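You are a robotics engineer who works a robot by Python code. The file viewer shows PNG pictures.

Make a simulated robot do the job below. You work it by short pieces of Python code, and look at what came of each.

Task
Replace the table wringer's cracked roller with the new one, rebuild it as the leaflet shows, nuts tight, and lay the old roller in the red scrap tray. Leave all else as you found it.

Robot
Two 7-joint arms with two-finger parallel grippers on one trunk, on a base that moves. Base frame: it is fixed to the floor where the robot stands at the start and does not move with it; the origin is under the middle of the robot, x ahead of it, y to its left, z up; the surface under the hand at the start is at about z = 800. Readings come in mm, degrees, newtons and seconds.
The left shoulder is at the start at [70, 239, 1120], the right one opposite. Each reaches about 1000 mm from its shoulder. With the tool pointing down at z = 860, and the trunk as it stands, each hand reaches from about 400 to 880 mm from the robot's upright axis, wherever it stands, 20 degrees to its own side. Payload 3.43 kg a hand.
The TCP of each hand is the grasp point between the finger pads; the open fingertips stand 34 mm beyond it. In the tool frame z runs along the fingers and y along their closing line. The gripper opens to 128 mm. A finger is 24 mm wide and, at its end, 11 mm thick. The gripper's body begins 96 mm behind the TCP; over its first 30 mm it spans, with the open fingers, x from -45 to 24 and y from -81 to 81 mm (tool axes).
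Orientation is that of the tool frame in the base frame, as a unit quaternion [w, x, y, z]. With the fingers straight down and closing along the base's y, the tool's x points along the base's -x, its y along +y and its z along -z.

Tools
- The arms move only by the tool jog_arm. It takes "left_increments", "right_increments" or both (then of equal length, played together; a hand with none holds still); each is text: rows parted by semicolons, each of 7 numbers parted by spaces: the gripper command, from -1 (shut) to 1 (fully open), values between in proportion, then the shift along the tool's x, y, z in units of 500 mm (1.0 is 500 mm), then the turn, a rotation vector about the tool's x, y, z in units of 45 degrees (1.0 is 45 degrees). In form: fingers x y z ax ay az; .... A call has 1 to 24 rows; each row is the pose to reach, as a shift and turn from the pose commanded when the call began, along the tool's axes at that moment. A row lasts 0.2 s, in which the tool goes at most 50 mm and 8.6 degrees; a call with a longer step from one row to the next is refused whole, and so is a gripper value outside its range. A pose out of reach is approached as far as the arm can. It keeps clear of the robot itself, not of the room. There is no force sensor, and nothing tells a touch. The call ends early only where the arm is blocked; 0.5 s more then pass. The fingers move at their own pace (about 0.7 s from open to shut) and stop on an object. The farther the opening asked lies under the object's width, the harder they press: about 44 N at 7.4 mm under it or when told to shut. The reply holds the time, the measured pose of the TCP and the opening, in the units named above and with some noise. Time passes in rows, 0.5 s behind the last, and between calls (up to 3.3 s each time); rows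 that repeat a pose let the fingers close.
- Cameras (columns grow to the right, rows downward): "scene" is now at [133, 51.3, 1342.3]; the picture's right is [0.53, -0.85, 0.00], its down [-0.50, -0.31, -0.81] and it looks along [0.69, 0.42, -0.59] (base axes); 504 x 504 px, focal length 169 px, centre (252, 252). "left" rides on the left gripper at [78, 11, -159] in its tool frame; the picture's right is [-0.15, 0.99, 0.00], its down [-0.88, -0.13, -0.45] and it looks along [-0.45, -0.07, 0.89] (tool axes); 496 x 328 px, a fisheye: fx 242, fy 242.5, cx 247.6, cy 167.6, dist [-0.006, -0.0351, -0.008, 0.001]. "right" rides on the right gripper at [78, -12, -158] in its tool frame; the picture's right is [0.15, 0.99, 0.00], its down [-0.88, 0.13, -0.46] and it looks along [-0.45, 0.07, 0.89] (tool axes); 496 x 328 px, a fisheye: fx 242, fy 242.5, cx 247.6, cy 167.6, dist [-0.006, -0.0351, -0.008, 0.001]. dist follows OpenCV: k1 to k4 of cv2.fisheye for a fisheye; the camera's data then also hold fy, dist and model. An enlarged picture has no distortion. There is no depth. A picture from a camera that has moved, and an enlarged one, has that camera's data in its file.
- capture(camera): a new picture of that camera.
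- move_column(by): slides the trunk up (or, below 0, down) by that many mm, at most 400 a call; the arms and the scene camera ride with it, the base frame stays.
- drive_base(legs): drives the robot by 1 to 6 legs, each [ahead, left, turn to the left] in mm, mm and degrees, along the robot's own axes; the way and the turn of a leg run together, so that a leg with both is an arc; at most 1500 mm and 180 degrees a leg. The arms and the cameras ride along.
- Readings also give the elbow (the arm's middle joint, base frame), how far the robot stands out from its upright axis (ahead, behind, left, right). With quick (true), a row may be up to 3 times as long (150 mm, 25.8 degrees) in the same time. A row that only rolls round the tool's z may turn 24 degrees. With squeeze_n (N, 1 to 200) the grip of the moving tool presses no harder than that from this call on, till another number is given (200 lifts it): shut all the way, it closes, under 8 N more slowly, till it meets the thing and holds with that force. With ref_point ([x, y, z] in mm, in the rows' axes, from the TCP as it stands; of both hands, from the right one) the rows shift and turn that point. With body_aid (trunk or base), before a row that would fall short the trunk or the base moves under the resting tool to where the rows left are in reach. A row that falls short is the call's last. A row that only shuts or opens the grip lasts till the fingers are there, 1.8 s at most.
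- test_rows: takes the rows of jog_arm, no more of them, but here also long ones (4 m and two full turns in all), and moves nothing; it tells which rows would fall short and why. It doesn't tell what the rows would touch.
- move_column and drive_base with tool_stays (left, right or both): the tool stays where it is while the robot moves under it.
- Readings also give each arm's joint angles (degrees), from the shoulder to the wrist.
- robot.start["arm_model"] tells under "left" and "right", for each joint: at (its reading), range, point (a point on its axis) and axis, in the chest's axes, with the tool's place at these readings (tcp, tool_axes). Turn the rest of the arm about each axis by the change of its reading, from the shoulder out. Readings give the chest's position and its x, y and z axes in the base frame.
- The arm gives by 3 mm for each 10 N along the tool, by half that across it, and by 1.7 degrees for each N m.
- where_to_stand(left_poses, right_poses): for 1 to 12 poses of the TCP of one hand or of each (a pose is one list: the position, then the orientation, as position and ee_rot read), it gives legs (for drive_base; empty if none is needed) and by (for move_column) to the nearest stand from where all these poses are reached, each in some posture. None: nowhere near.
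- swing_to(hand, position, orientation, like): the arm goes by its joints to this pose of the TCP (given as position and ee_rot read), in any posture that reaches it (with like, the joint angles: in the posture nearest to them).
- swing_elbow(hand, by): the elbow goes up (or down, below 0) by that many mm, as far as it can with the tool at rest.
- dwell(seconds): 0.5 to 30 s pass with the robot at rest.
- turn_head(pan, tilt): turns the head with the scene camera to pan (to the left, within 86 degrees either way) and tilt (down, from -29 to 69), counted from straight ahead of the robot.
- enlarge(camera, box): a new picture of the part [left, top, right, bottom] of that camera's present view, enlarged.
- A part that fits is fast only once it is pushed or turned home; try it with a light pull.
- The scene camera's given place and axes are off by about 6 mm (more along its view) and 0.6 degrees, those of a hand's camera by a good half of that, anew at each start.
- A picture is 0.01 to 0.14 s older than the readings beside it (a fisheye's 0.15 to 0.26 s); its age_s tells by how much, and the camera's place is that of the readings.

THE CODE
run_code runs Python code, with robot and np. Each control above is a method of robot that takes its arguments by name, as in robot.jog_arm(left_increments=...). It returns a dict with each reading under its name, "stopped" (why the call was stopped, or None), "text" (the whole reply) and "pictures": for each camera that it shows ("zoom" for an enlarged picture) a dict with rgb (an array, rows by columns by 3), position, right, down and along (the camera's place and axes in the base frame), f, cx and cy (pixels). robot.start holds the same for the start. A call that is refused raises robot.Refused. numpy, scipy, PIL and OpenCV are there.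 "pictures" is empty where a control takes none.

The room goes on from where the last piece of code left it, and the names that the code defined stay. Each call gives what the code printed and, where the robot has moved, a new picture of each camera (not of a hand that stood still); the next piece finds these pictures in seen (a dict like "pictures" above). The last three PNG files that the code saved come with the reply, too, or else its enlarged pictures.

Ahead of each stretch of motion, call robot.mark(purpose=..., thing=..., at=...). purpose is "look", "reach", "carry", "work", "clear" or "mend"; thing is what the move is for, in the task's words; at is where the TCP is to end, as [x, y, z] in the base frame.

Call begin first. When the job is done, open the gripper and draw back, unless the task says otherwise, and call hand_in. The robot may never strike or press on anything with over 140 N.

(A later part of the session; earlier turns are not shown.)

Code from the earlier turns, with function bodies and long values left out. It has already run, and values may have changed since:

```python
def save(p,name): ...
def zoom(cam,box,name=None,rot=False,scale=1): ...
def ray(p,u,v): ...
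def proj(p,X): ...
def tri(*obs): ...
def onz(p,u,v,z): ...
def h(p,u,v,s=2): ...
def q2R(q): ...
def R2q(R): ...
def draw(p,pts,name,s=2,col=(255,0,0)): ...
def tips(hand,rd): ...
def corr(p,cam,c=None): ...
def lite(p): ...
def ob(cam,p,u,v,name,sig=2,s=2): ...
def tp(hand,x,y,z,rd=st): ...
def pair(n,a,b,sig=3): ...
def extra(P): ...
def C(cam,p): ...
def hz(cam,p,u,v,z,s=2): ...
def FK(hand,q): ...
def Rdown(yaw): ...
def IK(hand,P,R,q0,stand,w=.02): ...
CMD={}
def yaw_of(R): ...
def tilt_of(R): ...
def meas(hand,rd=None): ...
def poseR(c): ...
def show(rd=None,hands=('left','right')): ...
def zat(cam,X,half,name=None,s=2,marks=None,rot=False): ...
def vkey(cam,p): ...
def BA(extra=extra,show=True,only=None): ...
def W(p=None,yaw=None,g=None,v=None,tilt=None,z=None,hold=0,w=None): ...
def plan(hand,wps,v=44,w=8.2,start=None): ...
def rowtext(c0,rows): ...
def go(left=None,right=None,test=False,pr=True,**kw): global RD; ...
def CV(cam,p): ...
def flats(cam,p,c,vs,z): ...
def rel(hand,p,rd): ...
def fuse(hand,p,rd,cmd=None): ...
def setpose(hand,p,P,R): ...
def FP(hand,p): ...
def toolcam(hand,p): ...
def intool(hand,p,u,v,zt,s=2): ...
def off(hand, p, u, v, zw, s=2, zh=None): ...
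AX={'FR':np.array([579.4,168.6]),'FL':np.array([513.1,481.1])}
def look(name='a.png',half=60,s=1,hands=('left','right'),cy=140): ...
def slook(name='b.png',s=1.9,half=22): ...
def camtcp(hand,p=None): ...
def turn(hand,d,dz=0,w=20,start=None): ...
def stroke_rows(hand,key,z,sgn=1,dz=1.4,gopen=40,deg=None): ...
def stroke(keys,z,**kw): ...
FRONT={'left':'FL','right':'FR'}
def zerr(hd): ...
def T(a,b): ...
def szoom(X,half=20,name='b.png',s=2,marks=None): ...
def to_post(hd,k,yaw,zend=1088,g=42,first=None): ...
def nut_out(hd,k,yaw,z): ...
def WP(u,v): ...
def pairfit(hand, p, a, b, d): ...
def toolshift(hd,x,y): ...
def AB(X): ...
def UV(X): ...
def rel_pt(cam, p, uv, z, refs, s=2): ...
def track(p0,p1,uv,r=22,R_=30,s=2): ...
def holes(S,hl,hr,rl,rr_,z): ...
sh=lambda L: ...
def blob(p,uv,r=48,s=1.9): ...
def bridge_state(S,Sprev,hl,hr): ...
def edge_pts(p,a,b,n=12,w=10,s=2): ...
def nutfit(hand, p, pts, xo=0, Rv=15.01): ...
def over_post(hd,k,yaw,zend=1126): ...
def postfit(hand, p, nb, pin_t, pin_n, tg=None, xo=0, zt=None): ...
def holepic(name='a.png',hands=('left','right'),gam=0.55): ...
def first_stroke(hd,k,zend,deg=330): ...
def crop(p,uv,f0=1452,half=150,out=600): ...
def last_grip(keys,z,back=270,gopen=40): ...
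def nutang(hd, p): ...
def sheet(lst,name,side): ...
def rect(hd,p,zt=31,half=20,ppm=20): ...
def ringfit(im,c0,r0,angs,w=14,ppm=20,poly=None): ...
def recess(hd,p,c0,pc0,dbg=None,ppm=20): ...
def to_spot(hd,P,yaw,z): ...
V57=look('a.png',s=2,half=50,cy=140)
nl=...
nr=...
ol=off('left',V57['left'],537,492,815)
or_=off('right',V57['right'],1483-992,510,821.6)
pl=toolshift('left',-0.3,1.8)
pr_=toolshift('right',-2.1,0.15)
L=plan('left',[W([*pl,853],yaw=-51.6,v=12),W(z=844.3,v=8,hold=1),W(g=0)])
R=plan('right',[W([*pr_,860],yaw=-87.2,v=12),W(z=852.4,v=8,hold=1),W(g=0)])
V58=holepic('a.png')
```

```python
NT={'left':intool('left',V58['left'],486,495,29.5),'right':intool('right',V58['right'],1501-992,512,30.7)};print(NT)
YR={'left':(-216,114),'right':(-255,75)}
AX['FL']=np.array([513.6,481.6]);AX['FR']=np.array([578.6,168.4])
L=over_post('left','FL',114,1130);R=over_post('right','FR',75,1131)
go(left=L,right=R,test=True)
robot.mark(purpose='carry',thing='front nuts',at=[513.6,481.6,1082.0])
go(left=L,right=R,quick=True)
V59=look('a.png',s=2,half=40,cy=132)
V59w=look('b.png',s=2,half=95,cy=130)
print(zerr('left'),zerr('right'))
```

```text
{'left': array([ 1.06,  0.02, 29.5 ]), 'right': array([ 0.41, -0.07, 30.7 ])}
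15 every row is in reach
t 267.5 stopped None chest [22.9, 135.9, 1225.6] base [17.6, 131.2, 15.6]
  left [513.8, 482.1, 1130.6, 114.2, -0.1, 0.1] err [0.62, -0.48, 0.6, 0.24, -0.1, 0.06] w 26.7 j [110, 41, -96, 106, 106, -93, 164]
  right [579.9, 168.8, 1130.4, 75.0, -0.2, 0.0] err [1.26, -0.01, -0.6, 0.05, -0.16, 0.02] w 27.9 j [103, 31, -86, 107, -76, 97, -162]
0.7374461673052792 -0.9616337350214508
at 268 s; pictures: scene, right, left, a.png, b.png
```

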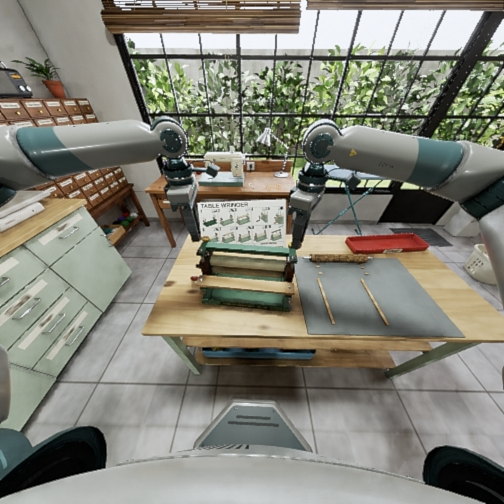

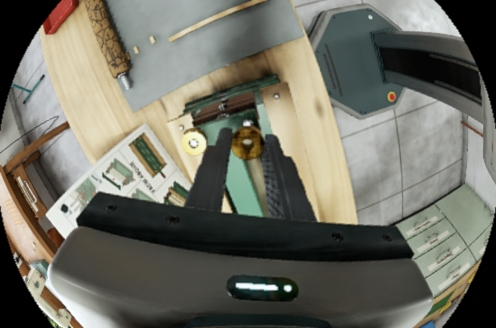

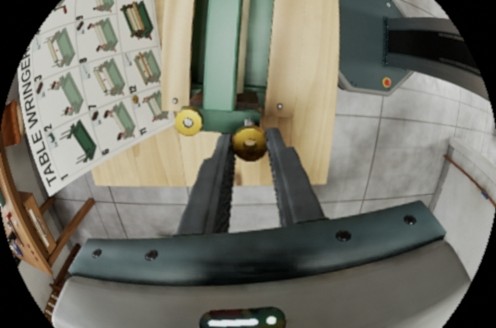

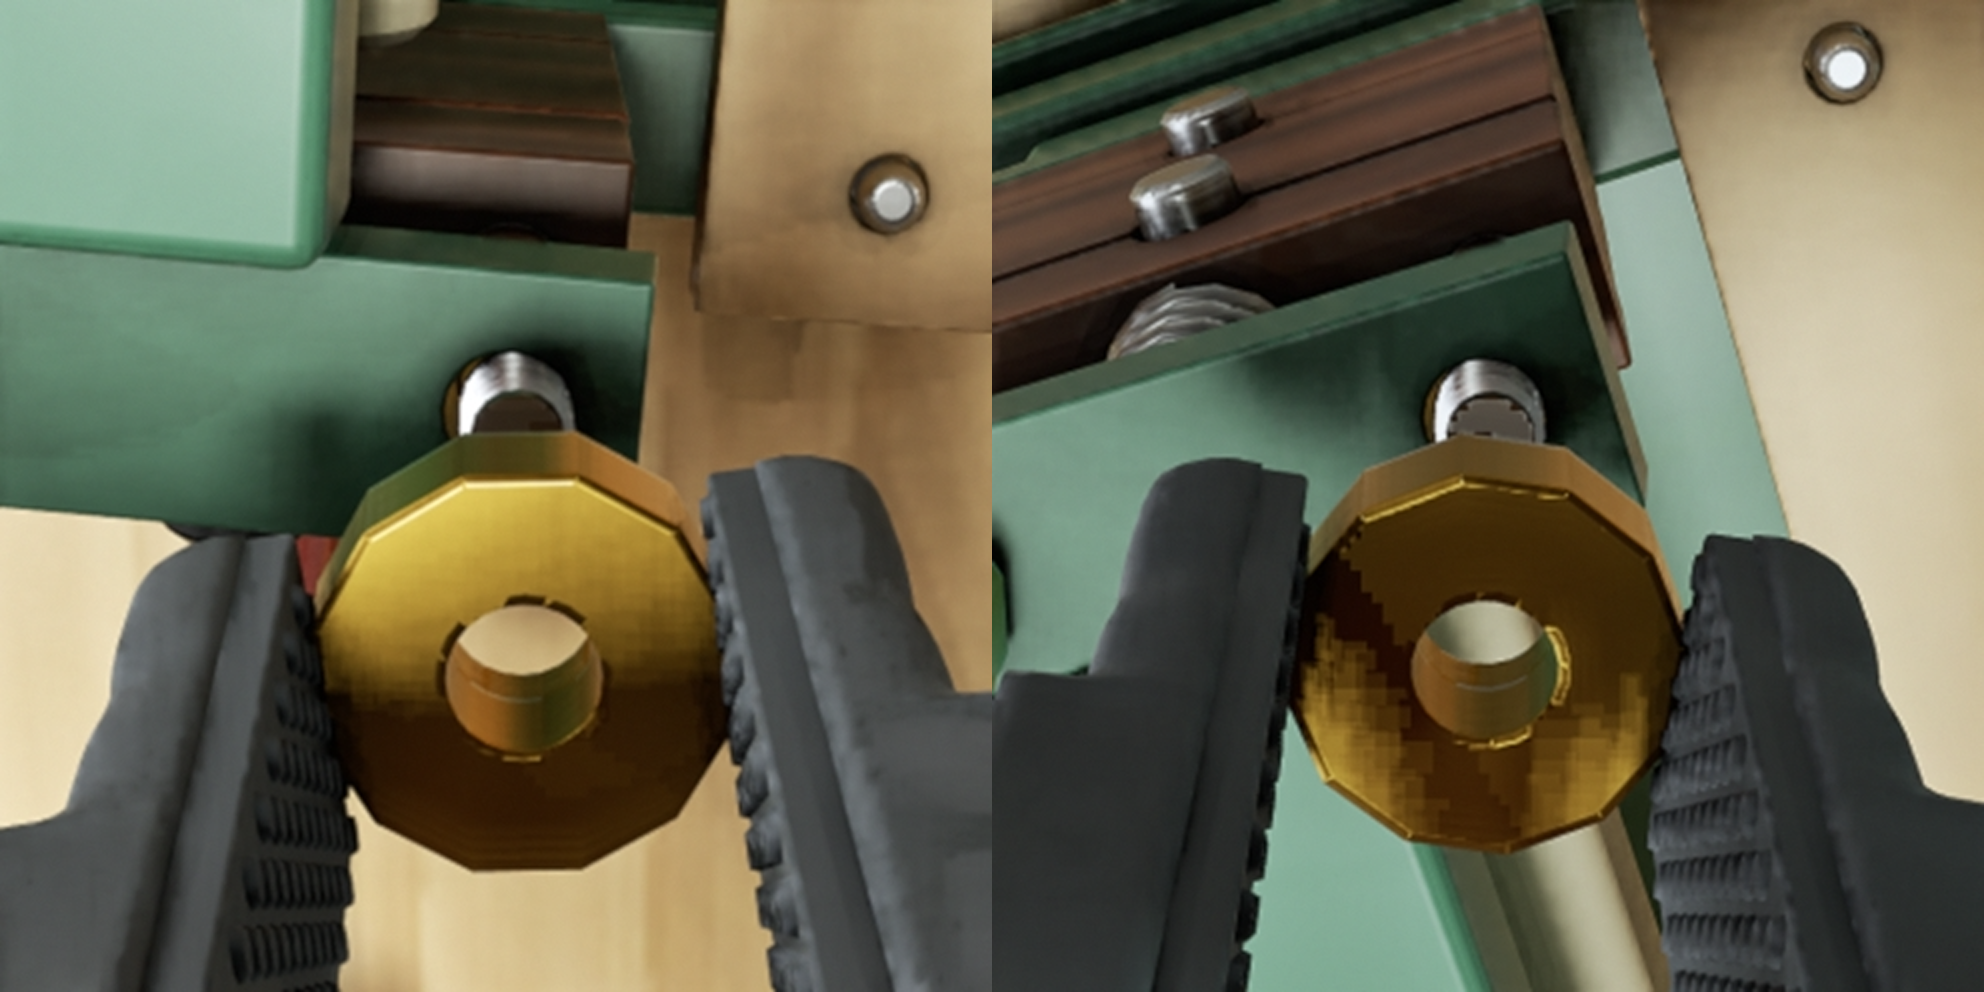

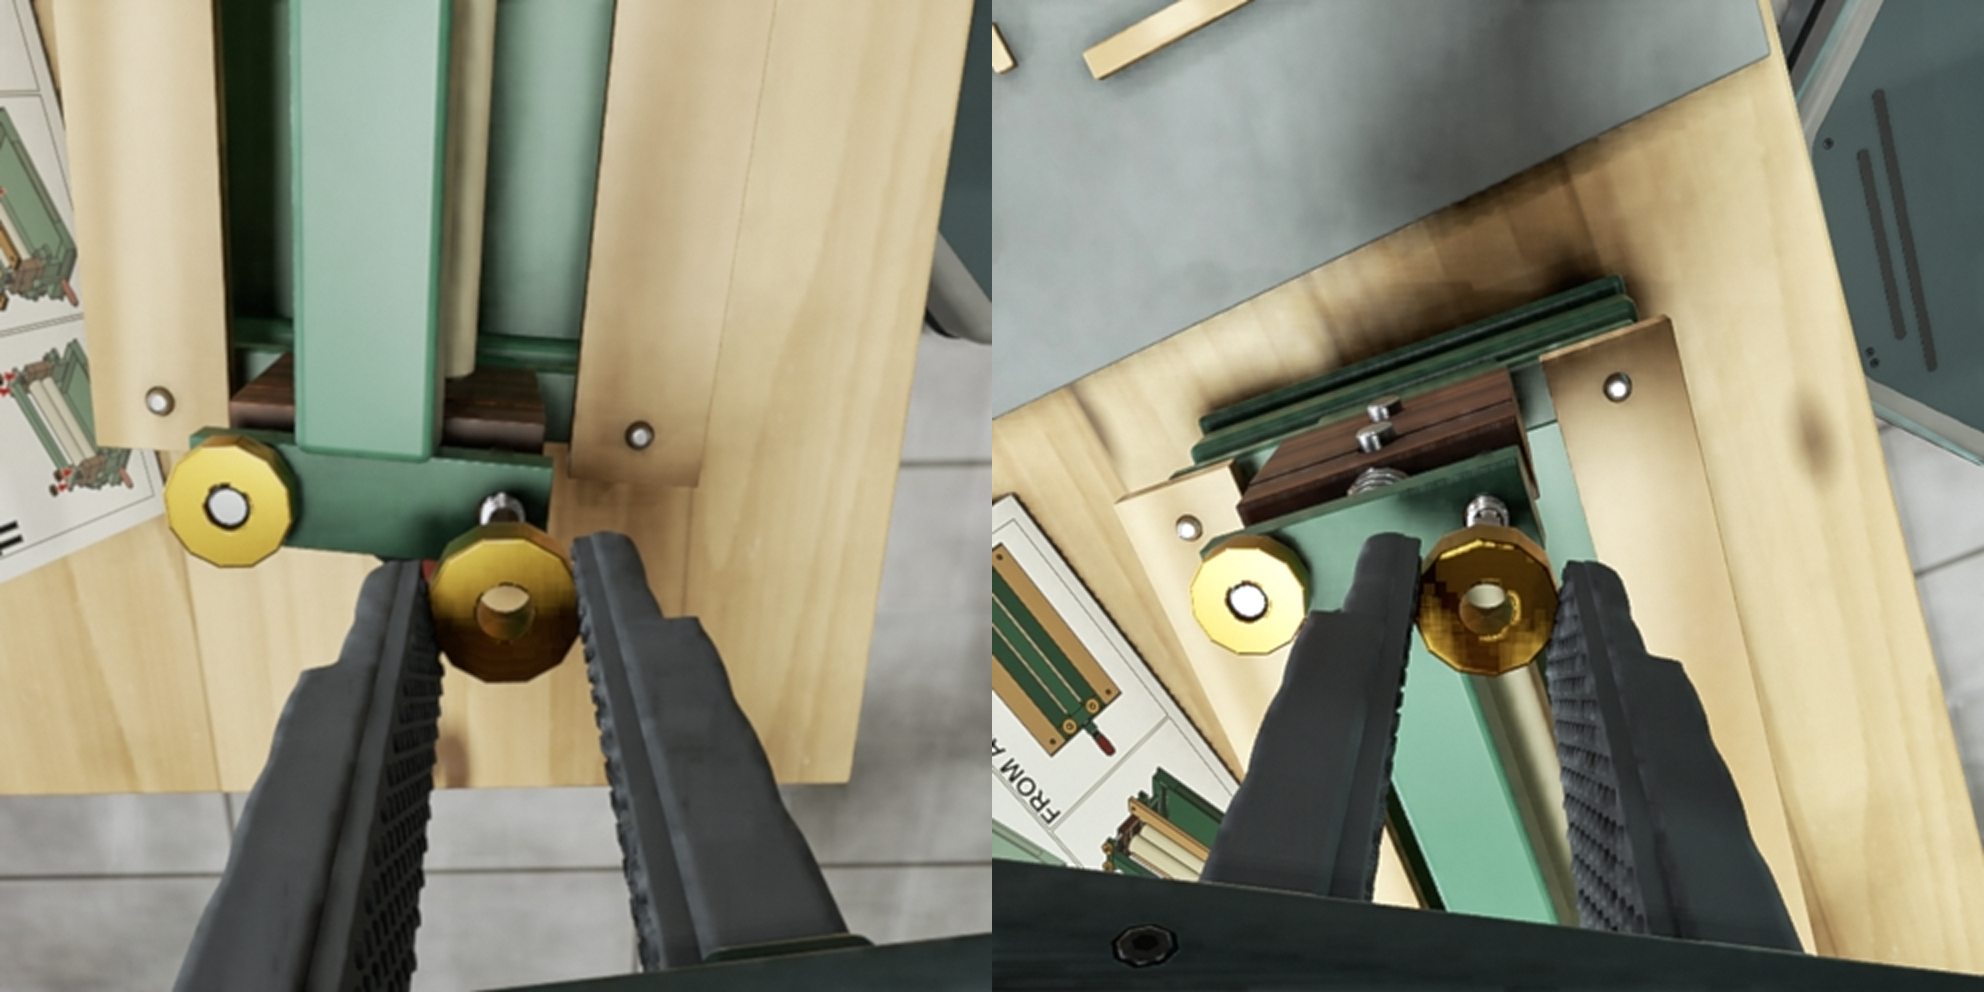

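```python
for hd,xo,tg,nh,zt in (('left',0,(517,436),(524,678),87.4),('right',992,(1490,438),(1486,668),87.0)):
    print(hd,'post',np.round(intool(hd,V59[hd],tg[0]-xo,tg[1],zt),2),'nut',np.round(intool(hd,V59[hd],nh[0]-xo,nh[1],NT[hd][2]),2))
print(postfit('left',V59w['left'],(229,508),(640,437),(157,401)))
print(postfit('right',V59w['right'],(1246,602),(1618,387),(1187,529),xo=992))
```

```text
left post [ 0.32 -0.19 87.4 ] nut [ 1.12  0.03 29.5 ]
right post [ 0.48  0.57 87.  ] nut [ 0.41 -0.06 30.7 ]
{'zt': np.float64(87.2), 'pinsep': np.float64(155.67), 'via_nb': array([-0.5 , -0.18]), 'via_pins': array([ 0.72, -0.71]), 'head': np.float64(-168.85)}
{'zt': np.float64(87.1), 'pinsep': np.float64(155.8), 'via_nb': array([-0.08, -0.16]), 'via_pins': array([0.67, 0.34]), 'head': np.float64(-168.37)}
at 268 s; pictures: none, as the robot has not moved
```

```python
pl=toolshift('left',-0.6,-0.2);pr_=toolshift('right',0.1,0.5)
L=plan('left',[W([*pl,1101],v=20),W(z=1089.5,v=8,hold=1)])
R=plan('right',[W([*pr_,1102],v=20),W(z=1090.5,v=8,hold=1)])
go(left=L,right=R)
H12=holepic('a.png')
V60w=look('c.png',s=2,half=95,cy=130)
print(zerr('left'),zerr('right'))
```

```text
t 268.9 stopped None chest [22.0, 135.7, 1224.4] base [17.6, 131.2, 15.6]
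  left [513.3, 484.6, 1090.2, 114.2, -0.1, 0.1] err [0.18, 1.4, 0.7, 0.24, -0.1, 0.06] w 26.7 j [107, 42, -98, 108, 103, -90, 164]
  right [579.6, 167.8, 1090.9, 75.0, -0.2, 0.0] err [1.47, -1.04, 0.4, 0.05, -0.16, 0.02] w 27.9 j [101, 32, -88, 109, -79, 94, -162]
1.1084285858046314 0.1487987366647303
at 269 s; pictures: scene, right, left, a.png, c.png
```

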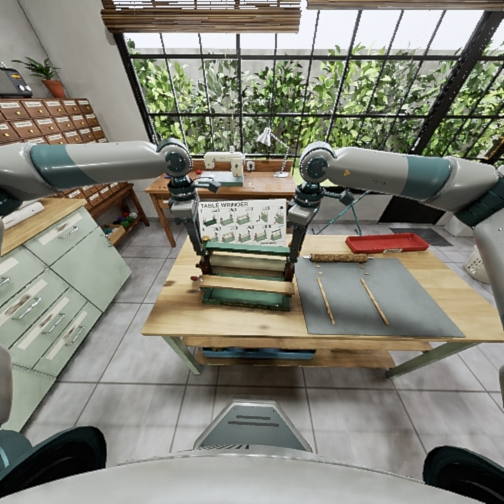

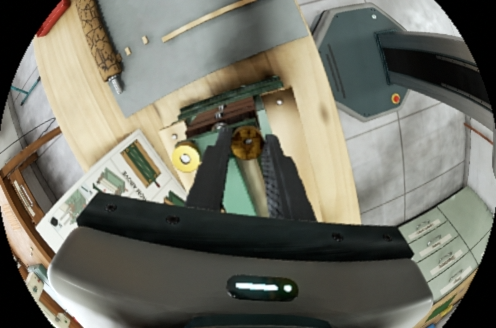

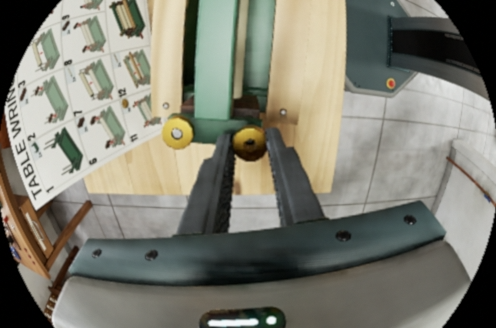

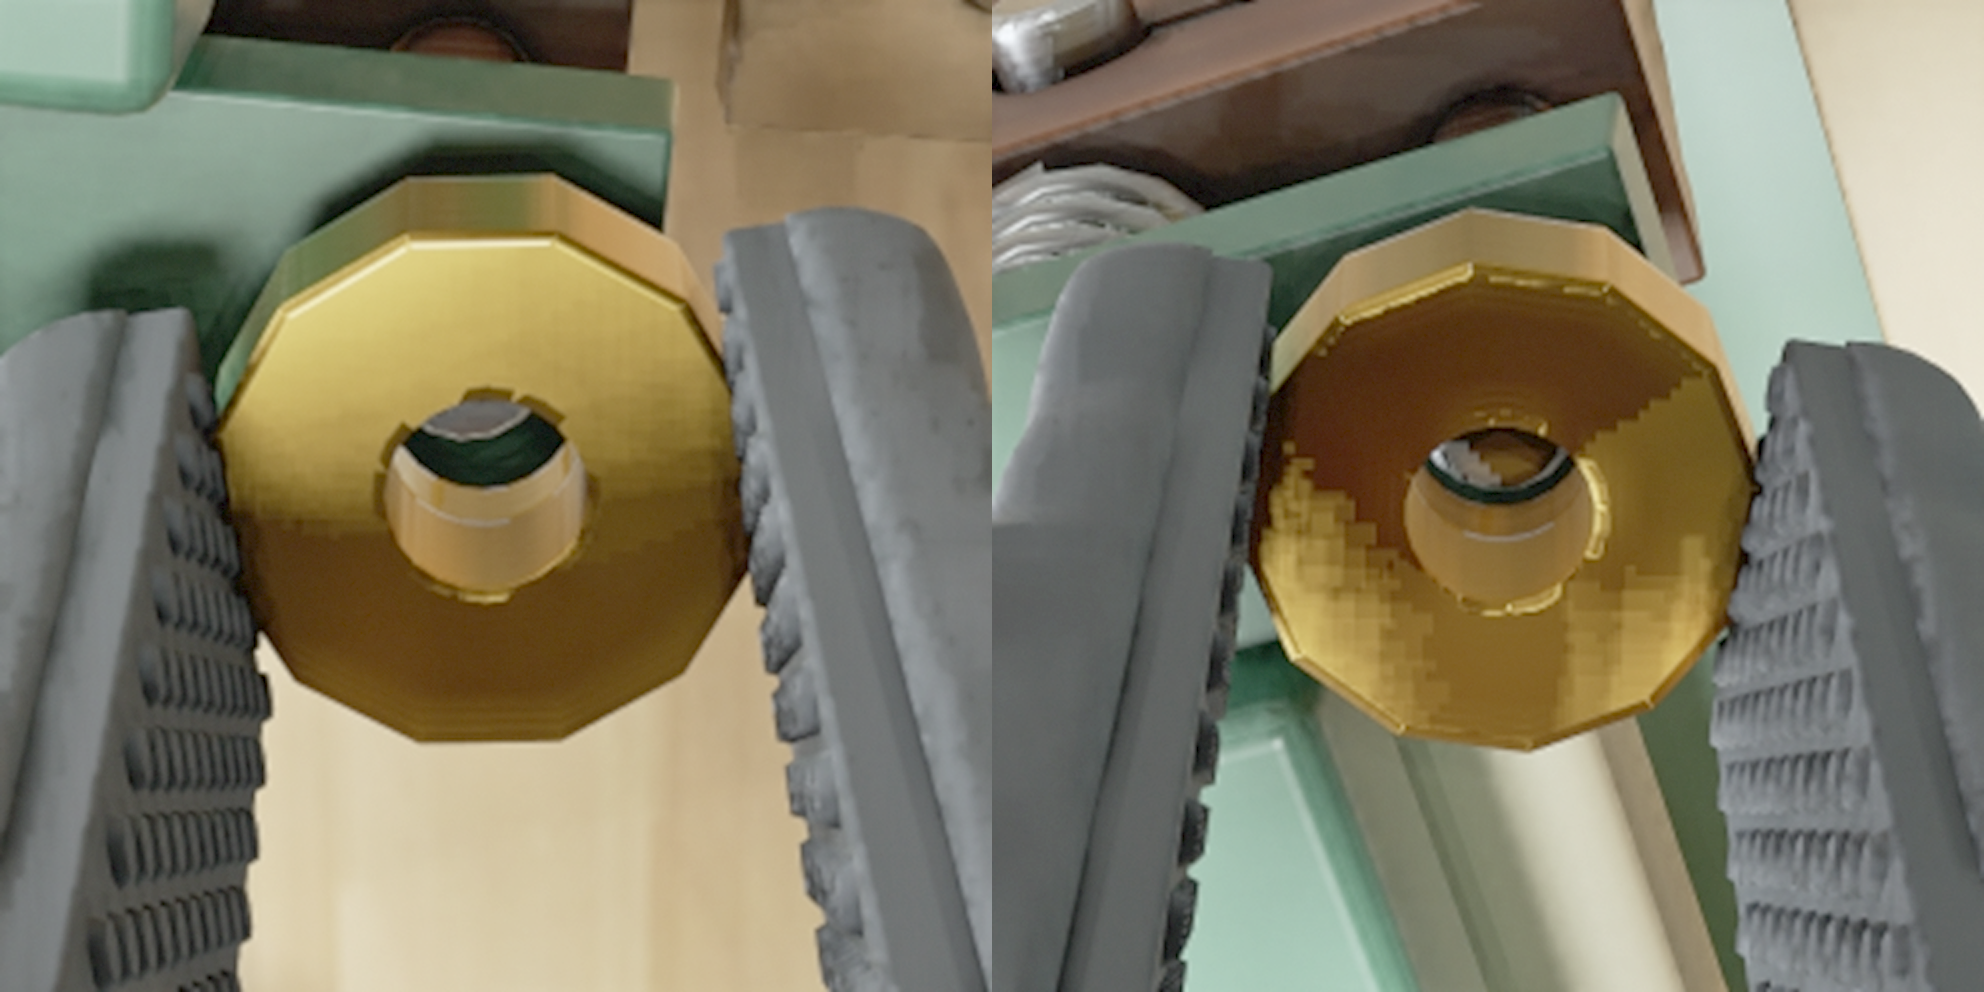

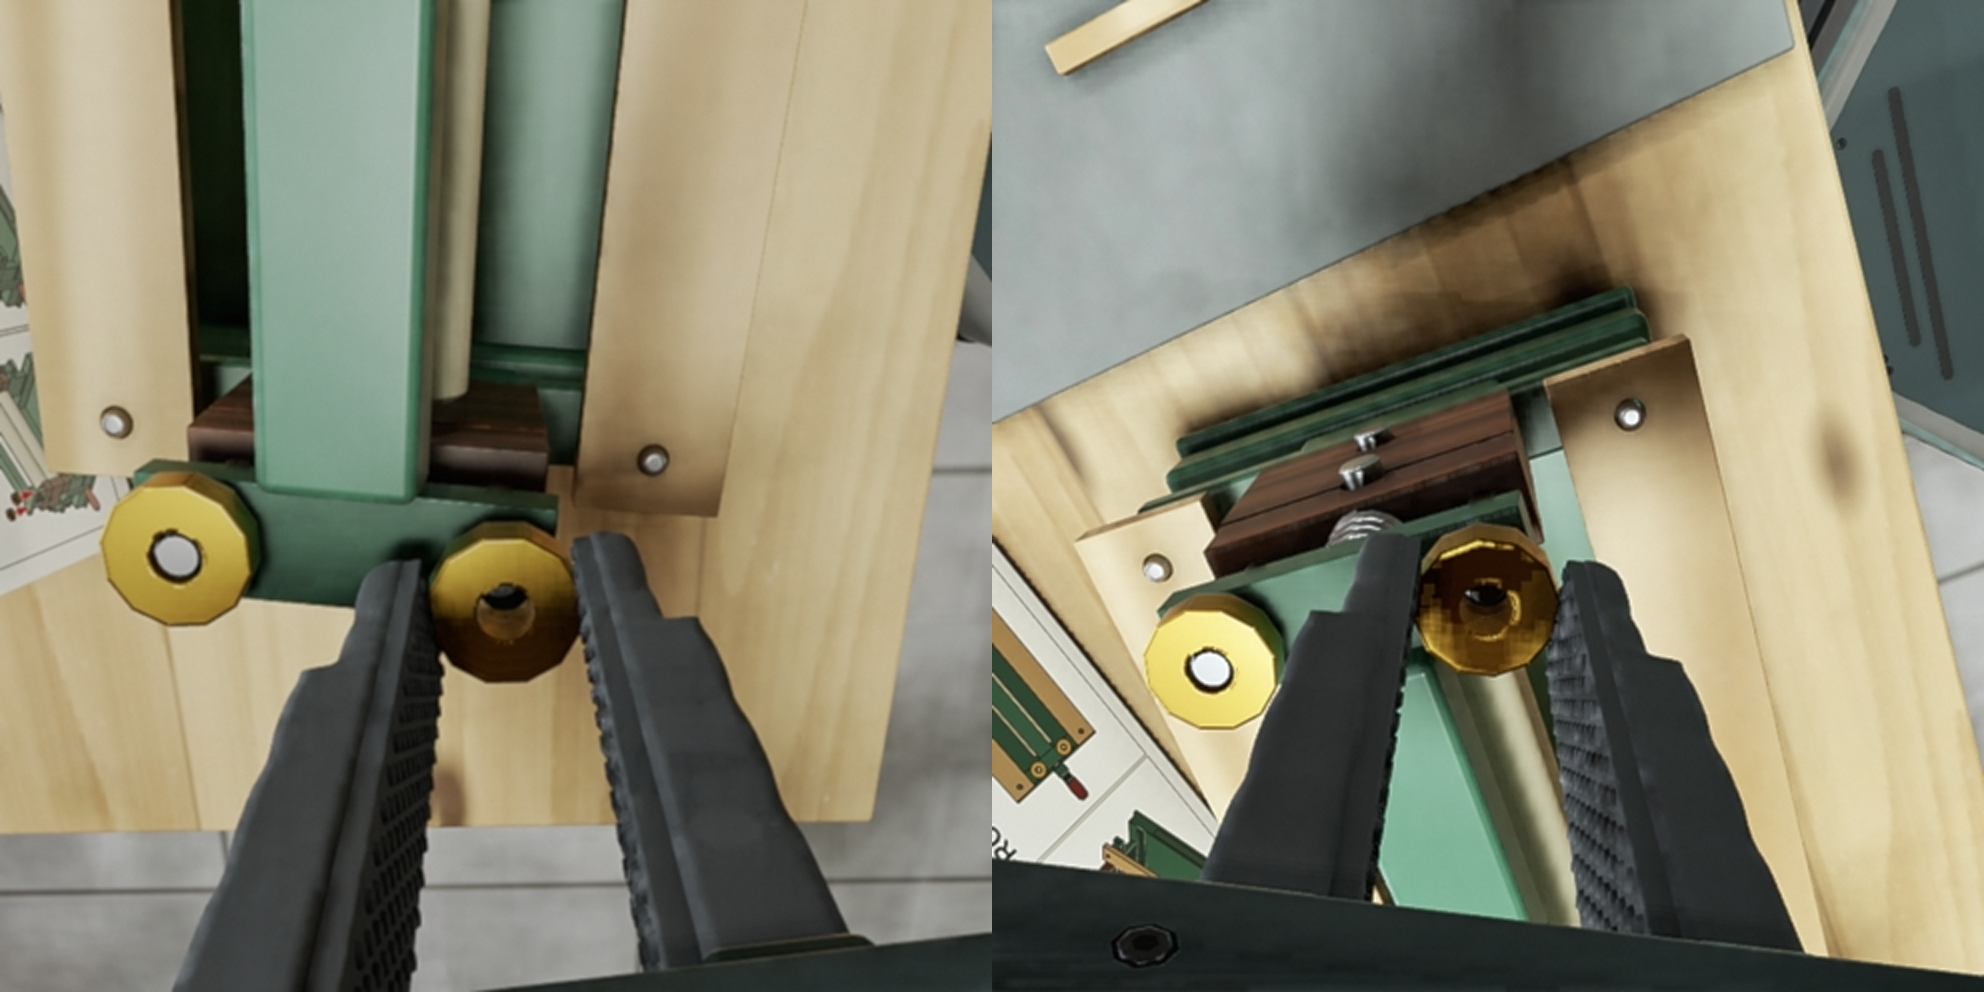

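```python
pl=toolshift('left',0.9,-0.6);pr_=toolshift('right',-0.7,0)
L=plan('left',[W([*pl,1088],v=3),W(z=1079.8,v=3,hold=1)])
R=plan('right',[W([*pr_,1089],v=3),W(z=1080.2,v=3.2,hold=1)])
go(left=L,right=R)
H13=holepic('a.png')
S61=slook('b.png')
print(zerr('left'),zerr('right'))
```

```text
t 270.2 stopped None chest [20.7, 134.6, 1224.5] base [17.6, 131.2, 15.6]
  left [514.3, 482.6, 1081.7, 114.1, -0.3, 0.2] err [0.26, -0.03, 1.9, 0.08, -0.29, 0.19] w 26.7 j [106, 41, -98, 108, 103, -89, 164]
  right [577.9, 169.6, 1080.7, 74.8, -0.2, 0.0] err [-0.41, 0.08, 0.5, -0.21, -0.16, 0.02] w 27.8 j [100, 32, -88, 109, -80, 94, -161]
2.7312344029485303 0.8850386166152475
at 270 s; pictures: scene, right, left, a.png, b.png
```

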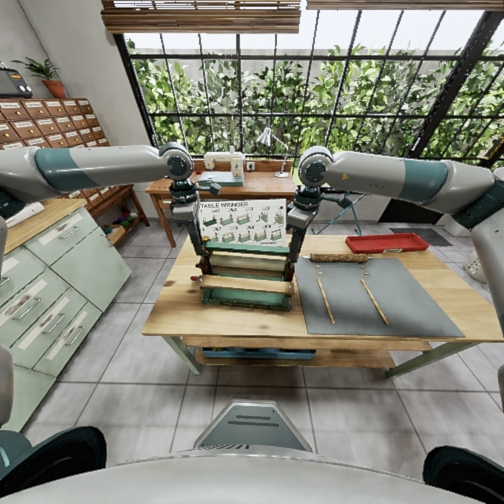

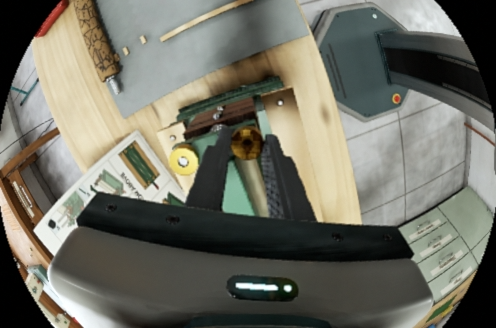

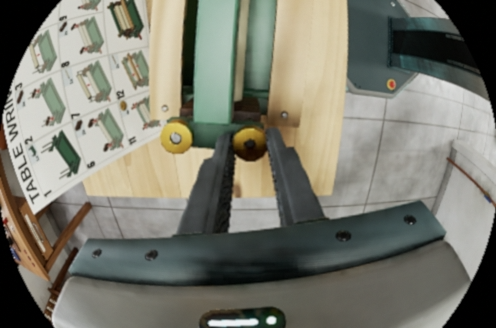

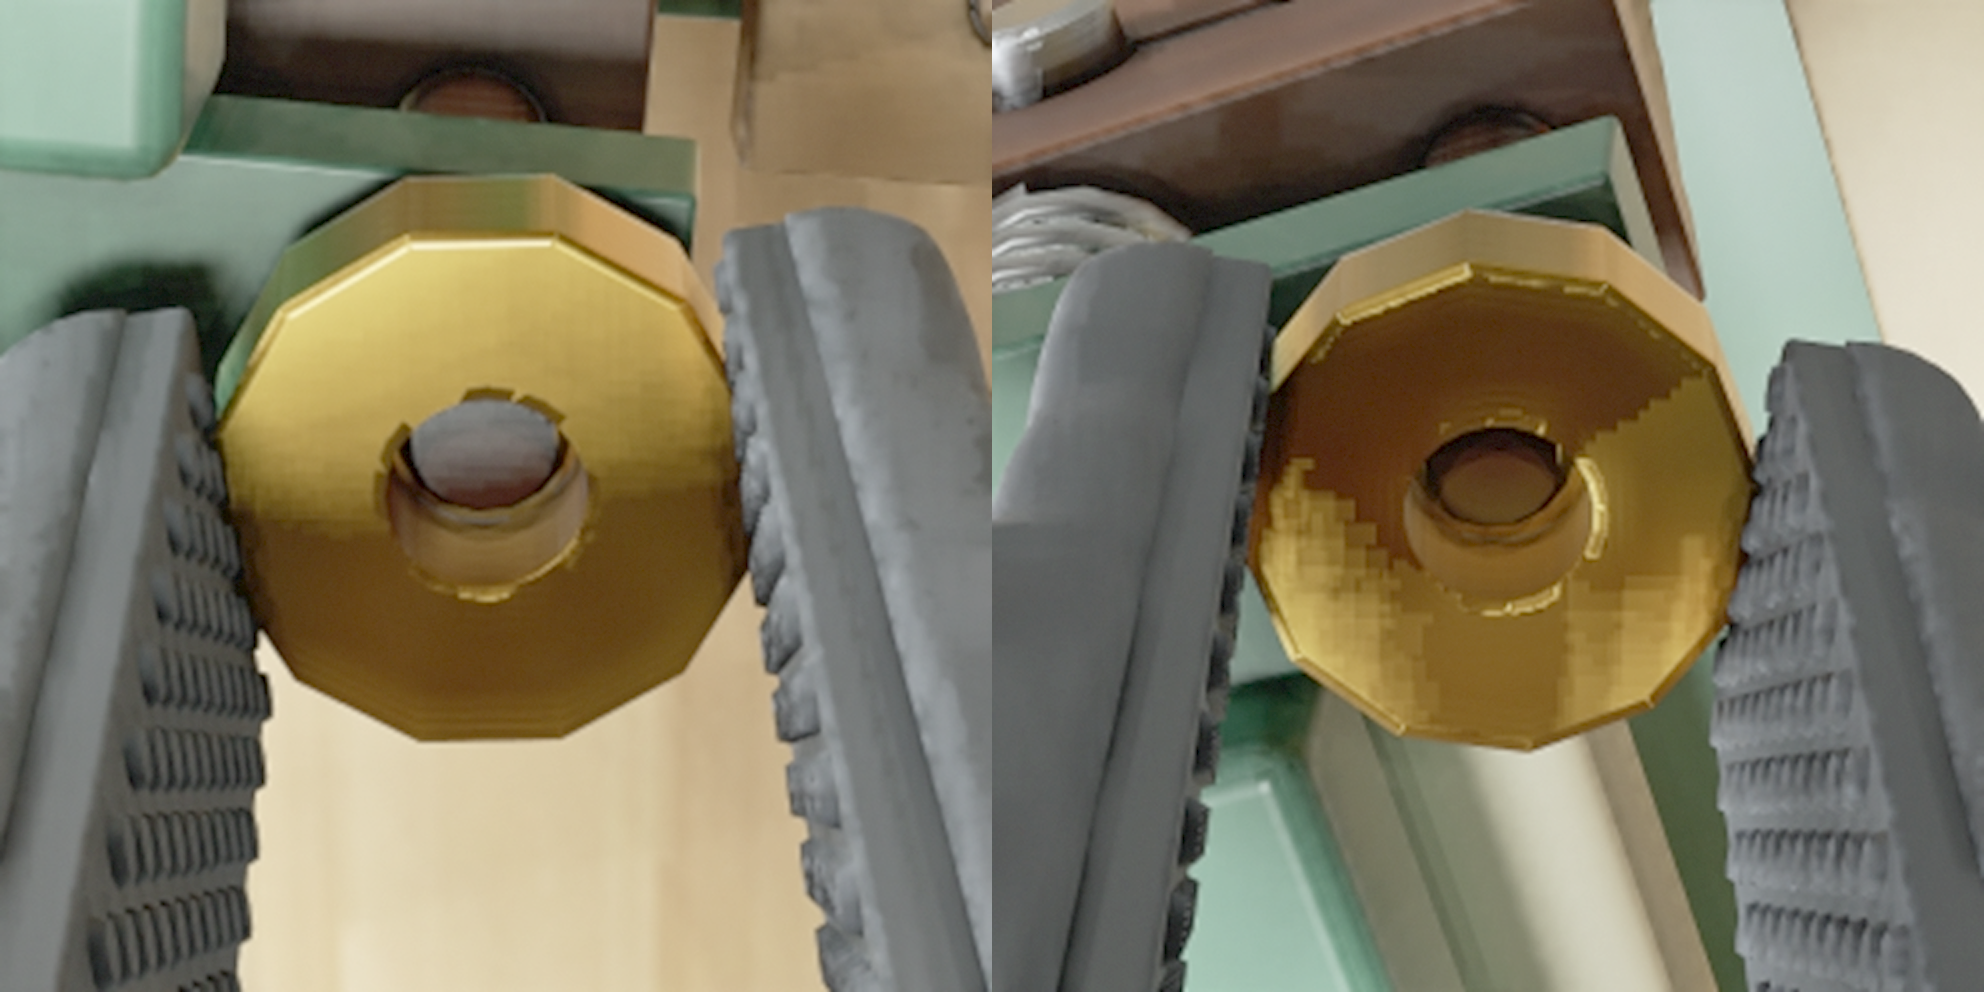

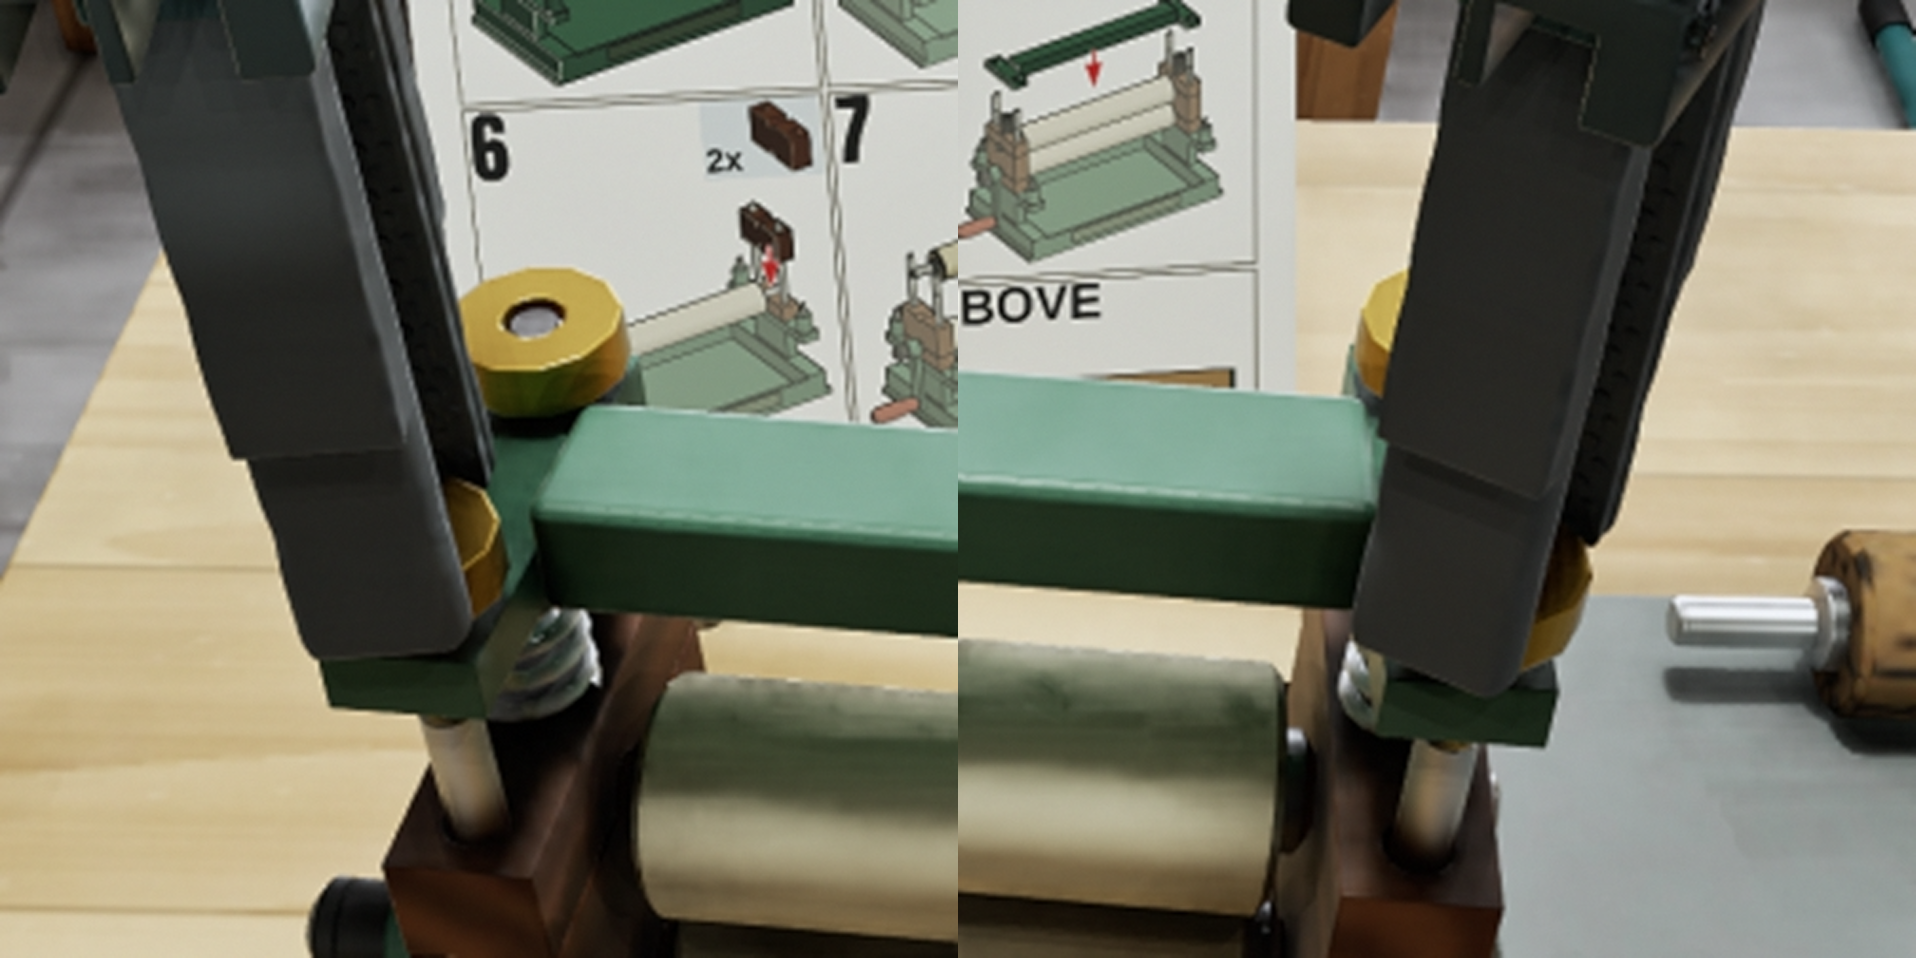

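```python
for hd,k_ in FRONT.items(): print(CMD[hd][:2]+(Rdown(CMD[hd][3])@np.r_[NT[hd][:2],0])[:2])
AX['FL']=np.array([514.2,481.6]);AX['FR']=np.array([578.2,168.9])
robot.mark(purpose='work',thing='front nuts',at=[514.2,481.6,1079.3])
L=first_stroke('left','FL',1079.2);R=first_stroke('right','FR',1079.3)
go(left=L,right=R,quick=True)
H14=holepic('a.png')
S62=slook('b.png')
print(zerr('left'),zerr('right'))
```

```text
[514.45 481.65]
[578.27 169.11]
t 273.8 stopped None chest [22.9, 135.7, 1226.1] base [17.7, 131.2, 15.6]
  left [513.1, 483.0, 1081.3, 144.0, -0.1, -0.2] err [-0.25, 0.76, 2.1, -0.0, -0.07, -0.22] w 26.7 j [94, 41, -80, 109, 96, -100, -163]
  right [577.8, 168.4, 1082.2, 104.8, 0.2, 0.0] err [-0.23, -0.87, 2.9, -0.21, 0.16, 0.02] w 26.9 j [122, 27, -118, 110, -67, 70, 162]
2.1370503008081414 1.7173230142245757
at 274 s; pictures: scene, right, left, a.png, b.png
```

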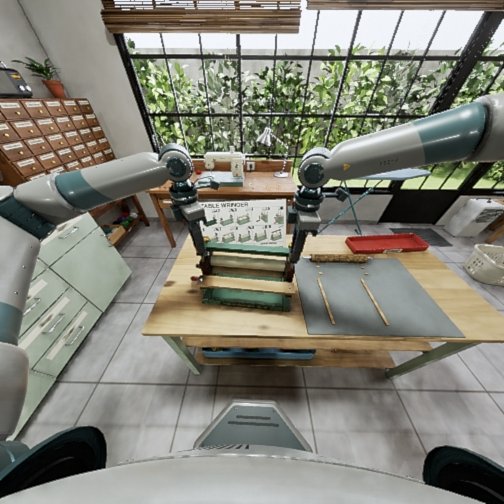

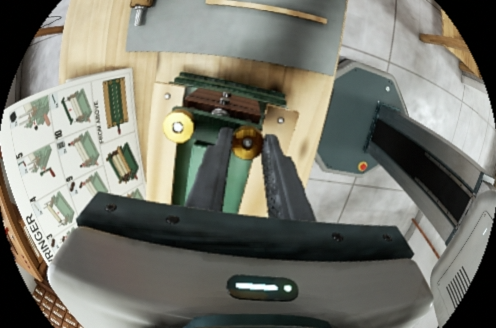

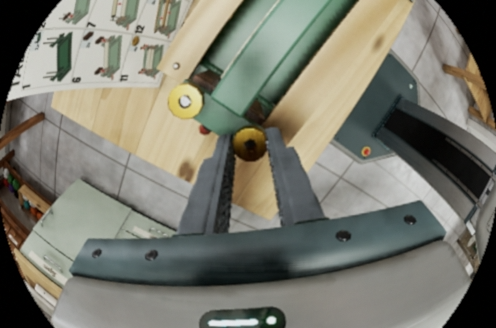

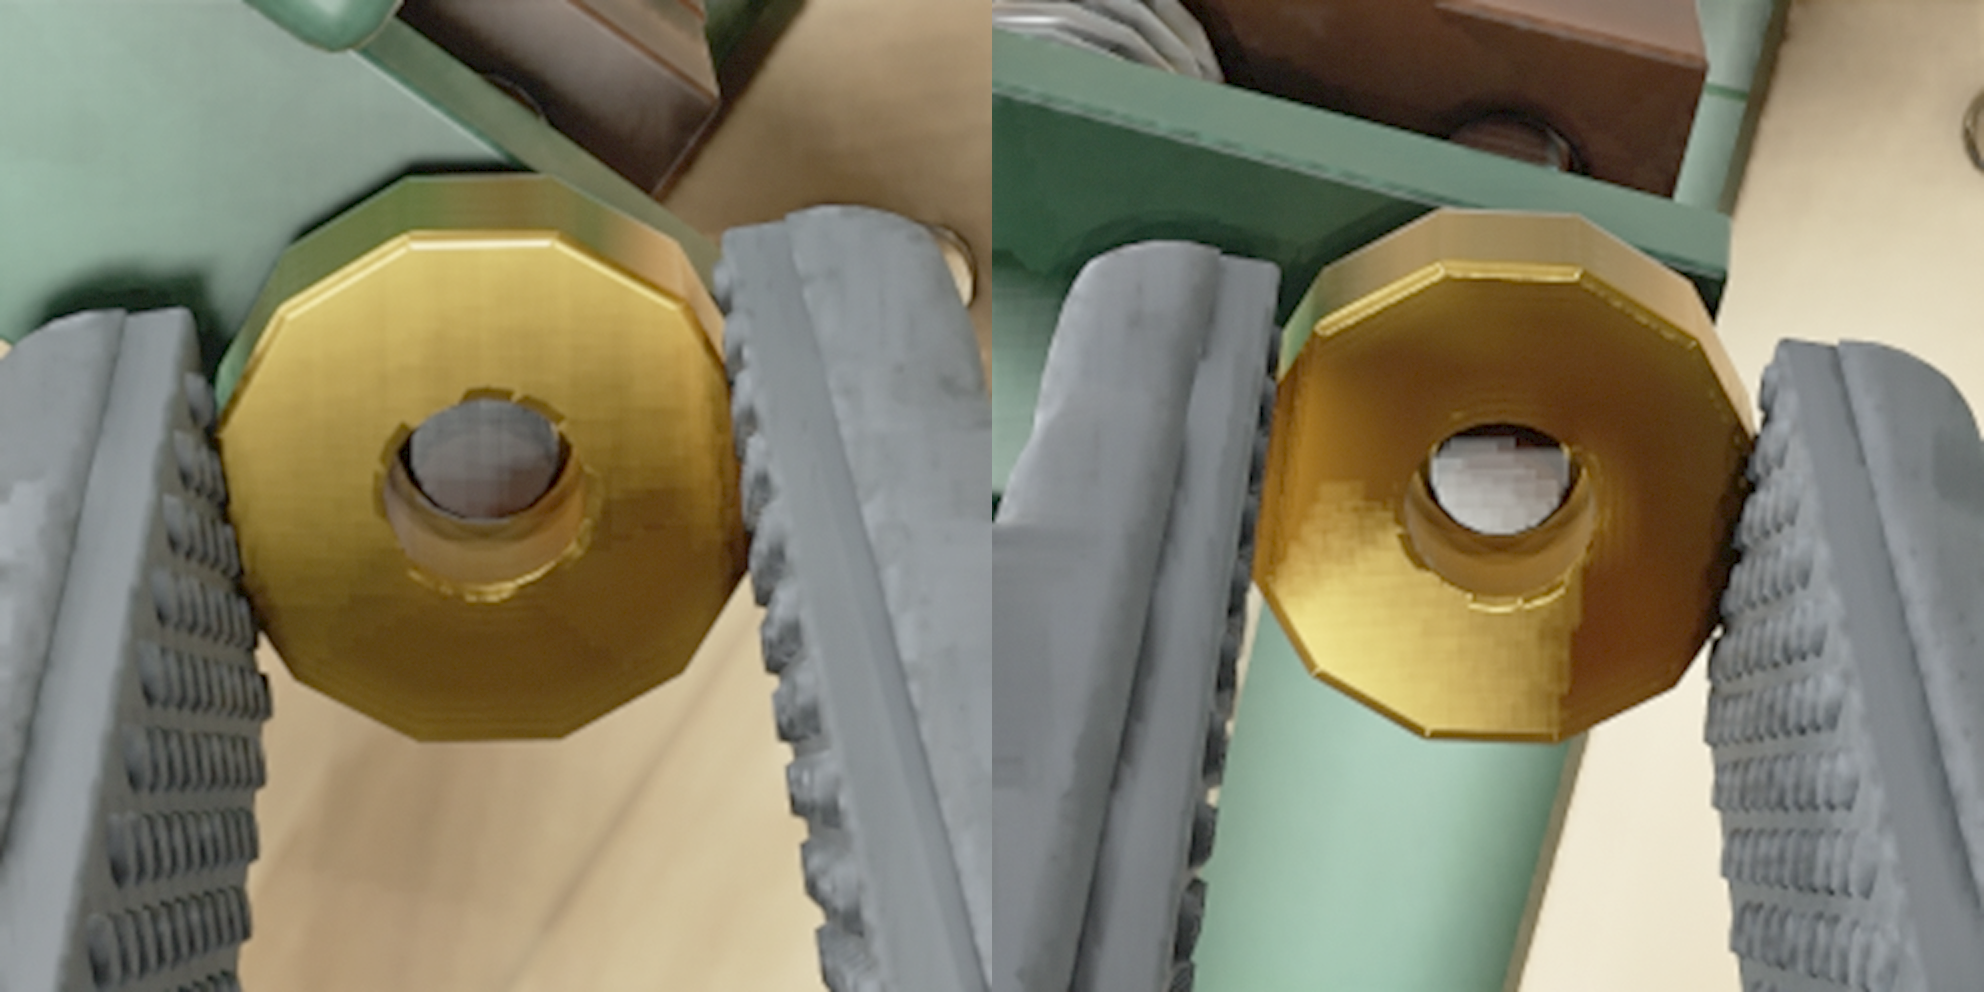

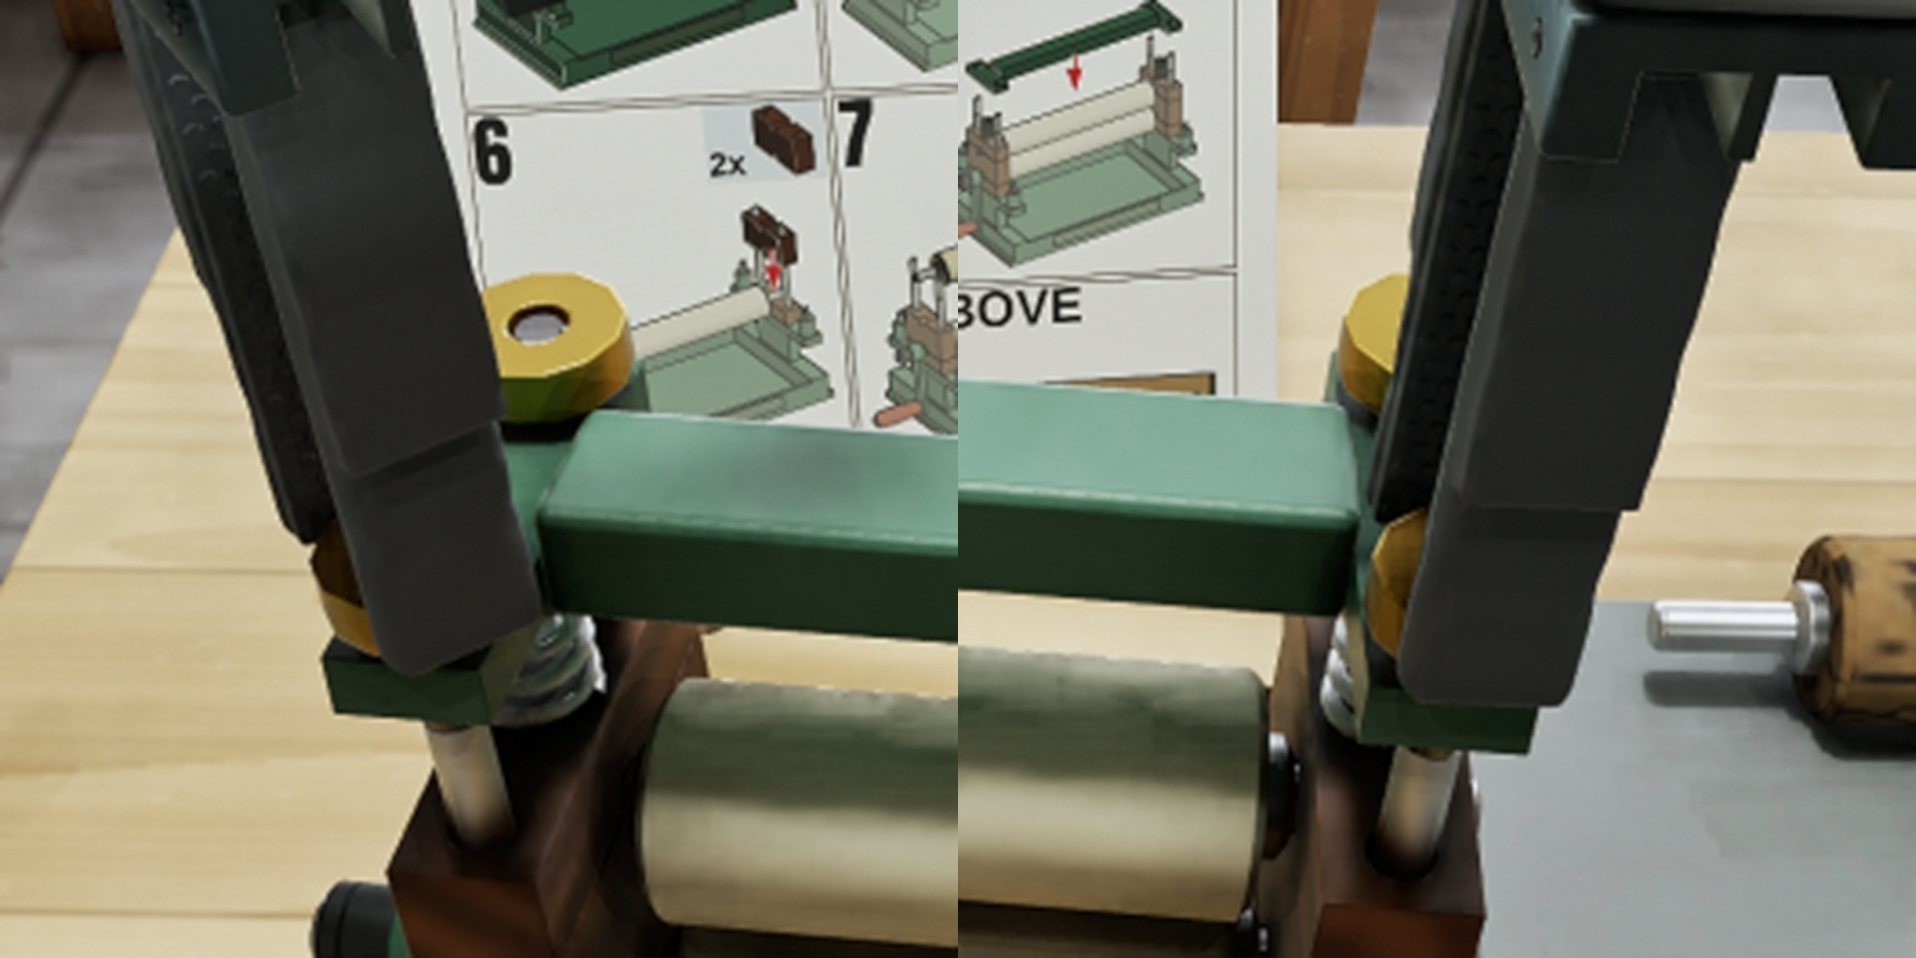

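```python
AX['FL']=np.array([513.9,481.5]);AX['FR']=np.array([578.4,169.0])
ZOFF={'left':-0.3,'right':0.0}
stroke(FRONT,1081.0,sgn=-1,dz=-1.4)
H15=holepic('c.png')
e={hd:(meas(hd)[3]-CMD[hd][3]+180)%360-180 for hd in CMD}
if max(abs(v) for v in e.values())<0.8:
    stroke(FRONT,1080.0,sgn=-1,dz=-1.4)
H16=holepic('a.png')
S63=slook('b.png')
```

```text
t 281.8 stopped None chest [22.2, 136.2, 1225.9] base [17.6, 131.2, 15.6]
  left [513.8, 482.1, 1078.4, 144.1, -0.3, -0.0] err [-0.1, 0.6, -0.9, 0.11, -0.25, -0.04] w 28.8 j [93, 41, -80, 108, 96, -100, -163]
  right [578.2, 168.2, 1080.3, 105.0, 0.1, 0.2] err [-0.2, -0.8, 0.7, -0.05, 0.14, 0.18] w 28.2 j [121, 28, -118, 110, -67, 71, 162]
   at grip {'left': 28.7, 'right': 28.3} {'left': np.float64(1079.4), 'right': np.float64(1082.7)} cam z {'left': np.float64(1080.8), 'right': np.float64(1080.3)}
t 290.2 stopped None chest [23.0, 134.7, 1224.1] base [17.6, 131.2, 15.6]
  left [514.3, 481.5, 1077.2, 143.9, -0.1, 0.3] err [0.4, 0.0, -1.1, -0.11, -0.15, 0.29] w 28.5 j [94, 41, -80, 108, 96, -100, -164]
  right [577.8, 168.4, 1079.5, 104.7, 0.0, 0.0] err [-0.6, -0.6, 0.9, -0.3, 0.0, 0.0] w 28.1 j [121, 28, -117, 110, -68, 71, 162]
   at grip {'left': 28.5, 'right': 28.1} {'left': np.float64(1078.5), 'right': np.float64(1079.6)} cam z {'left': np.float64(1077.8), 'right': np.float64(1079.6)}
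at 290 s; pictures: scene, left, c.png, a.png, b.png
```

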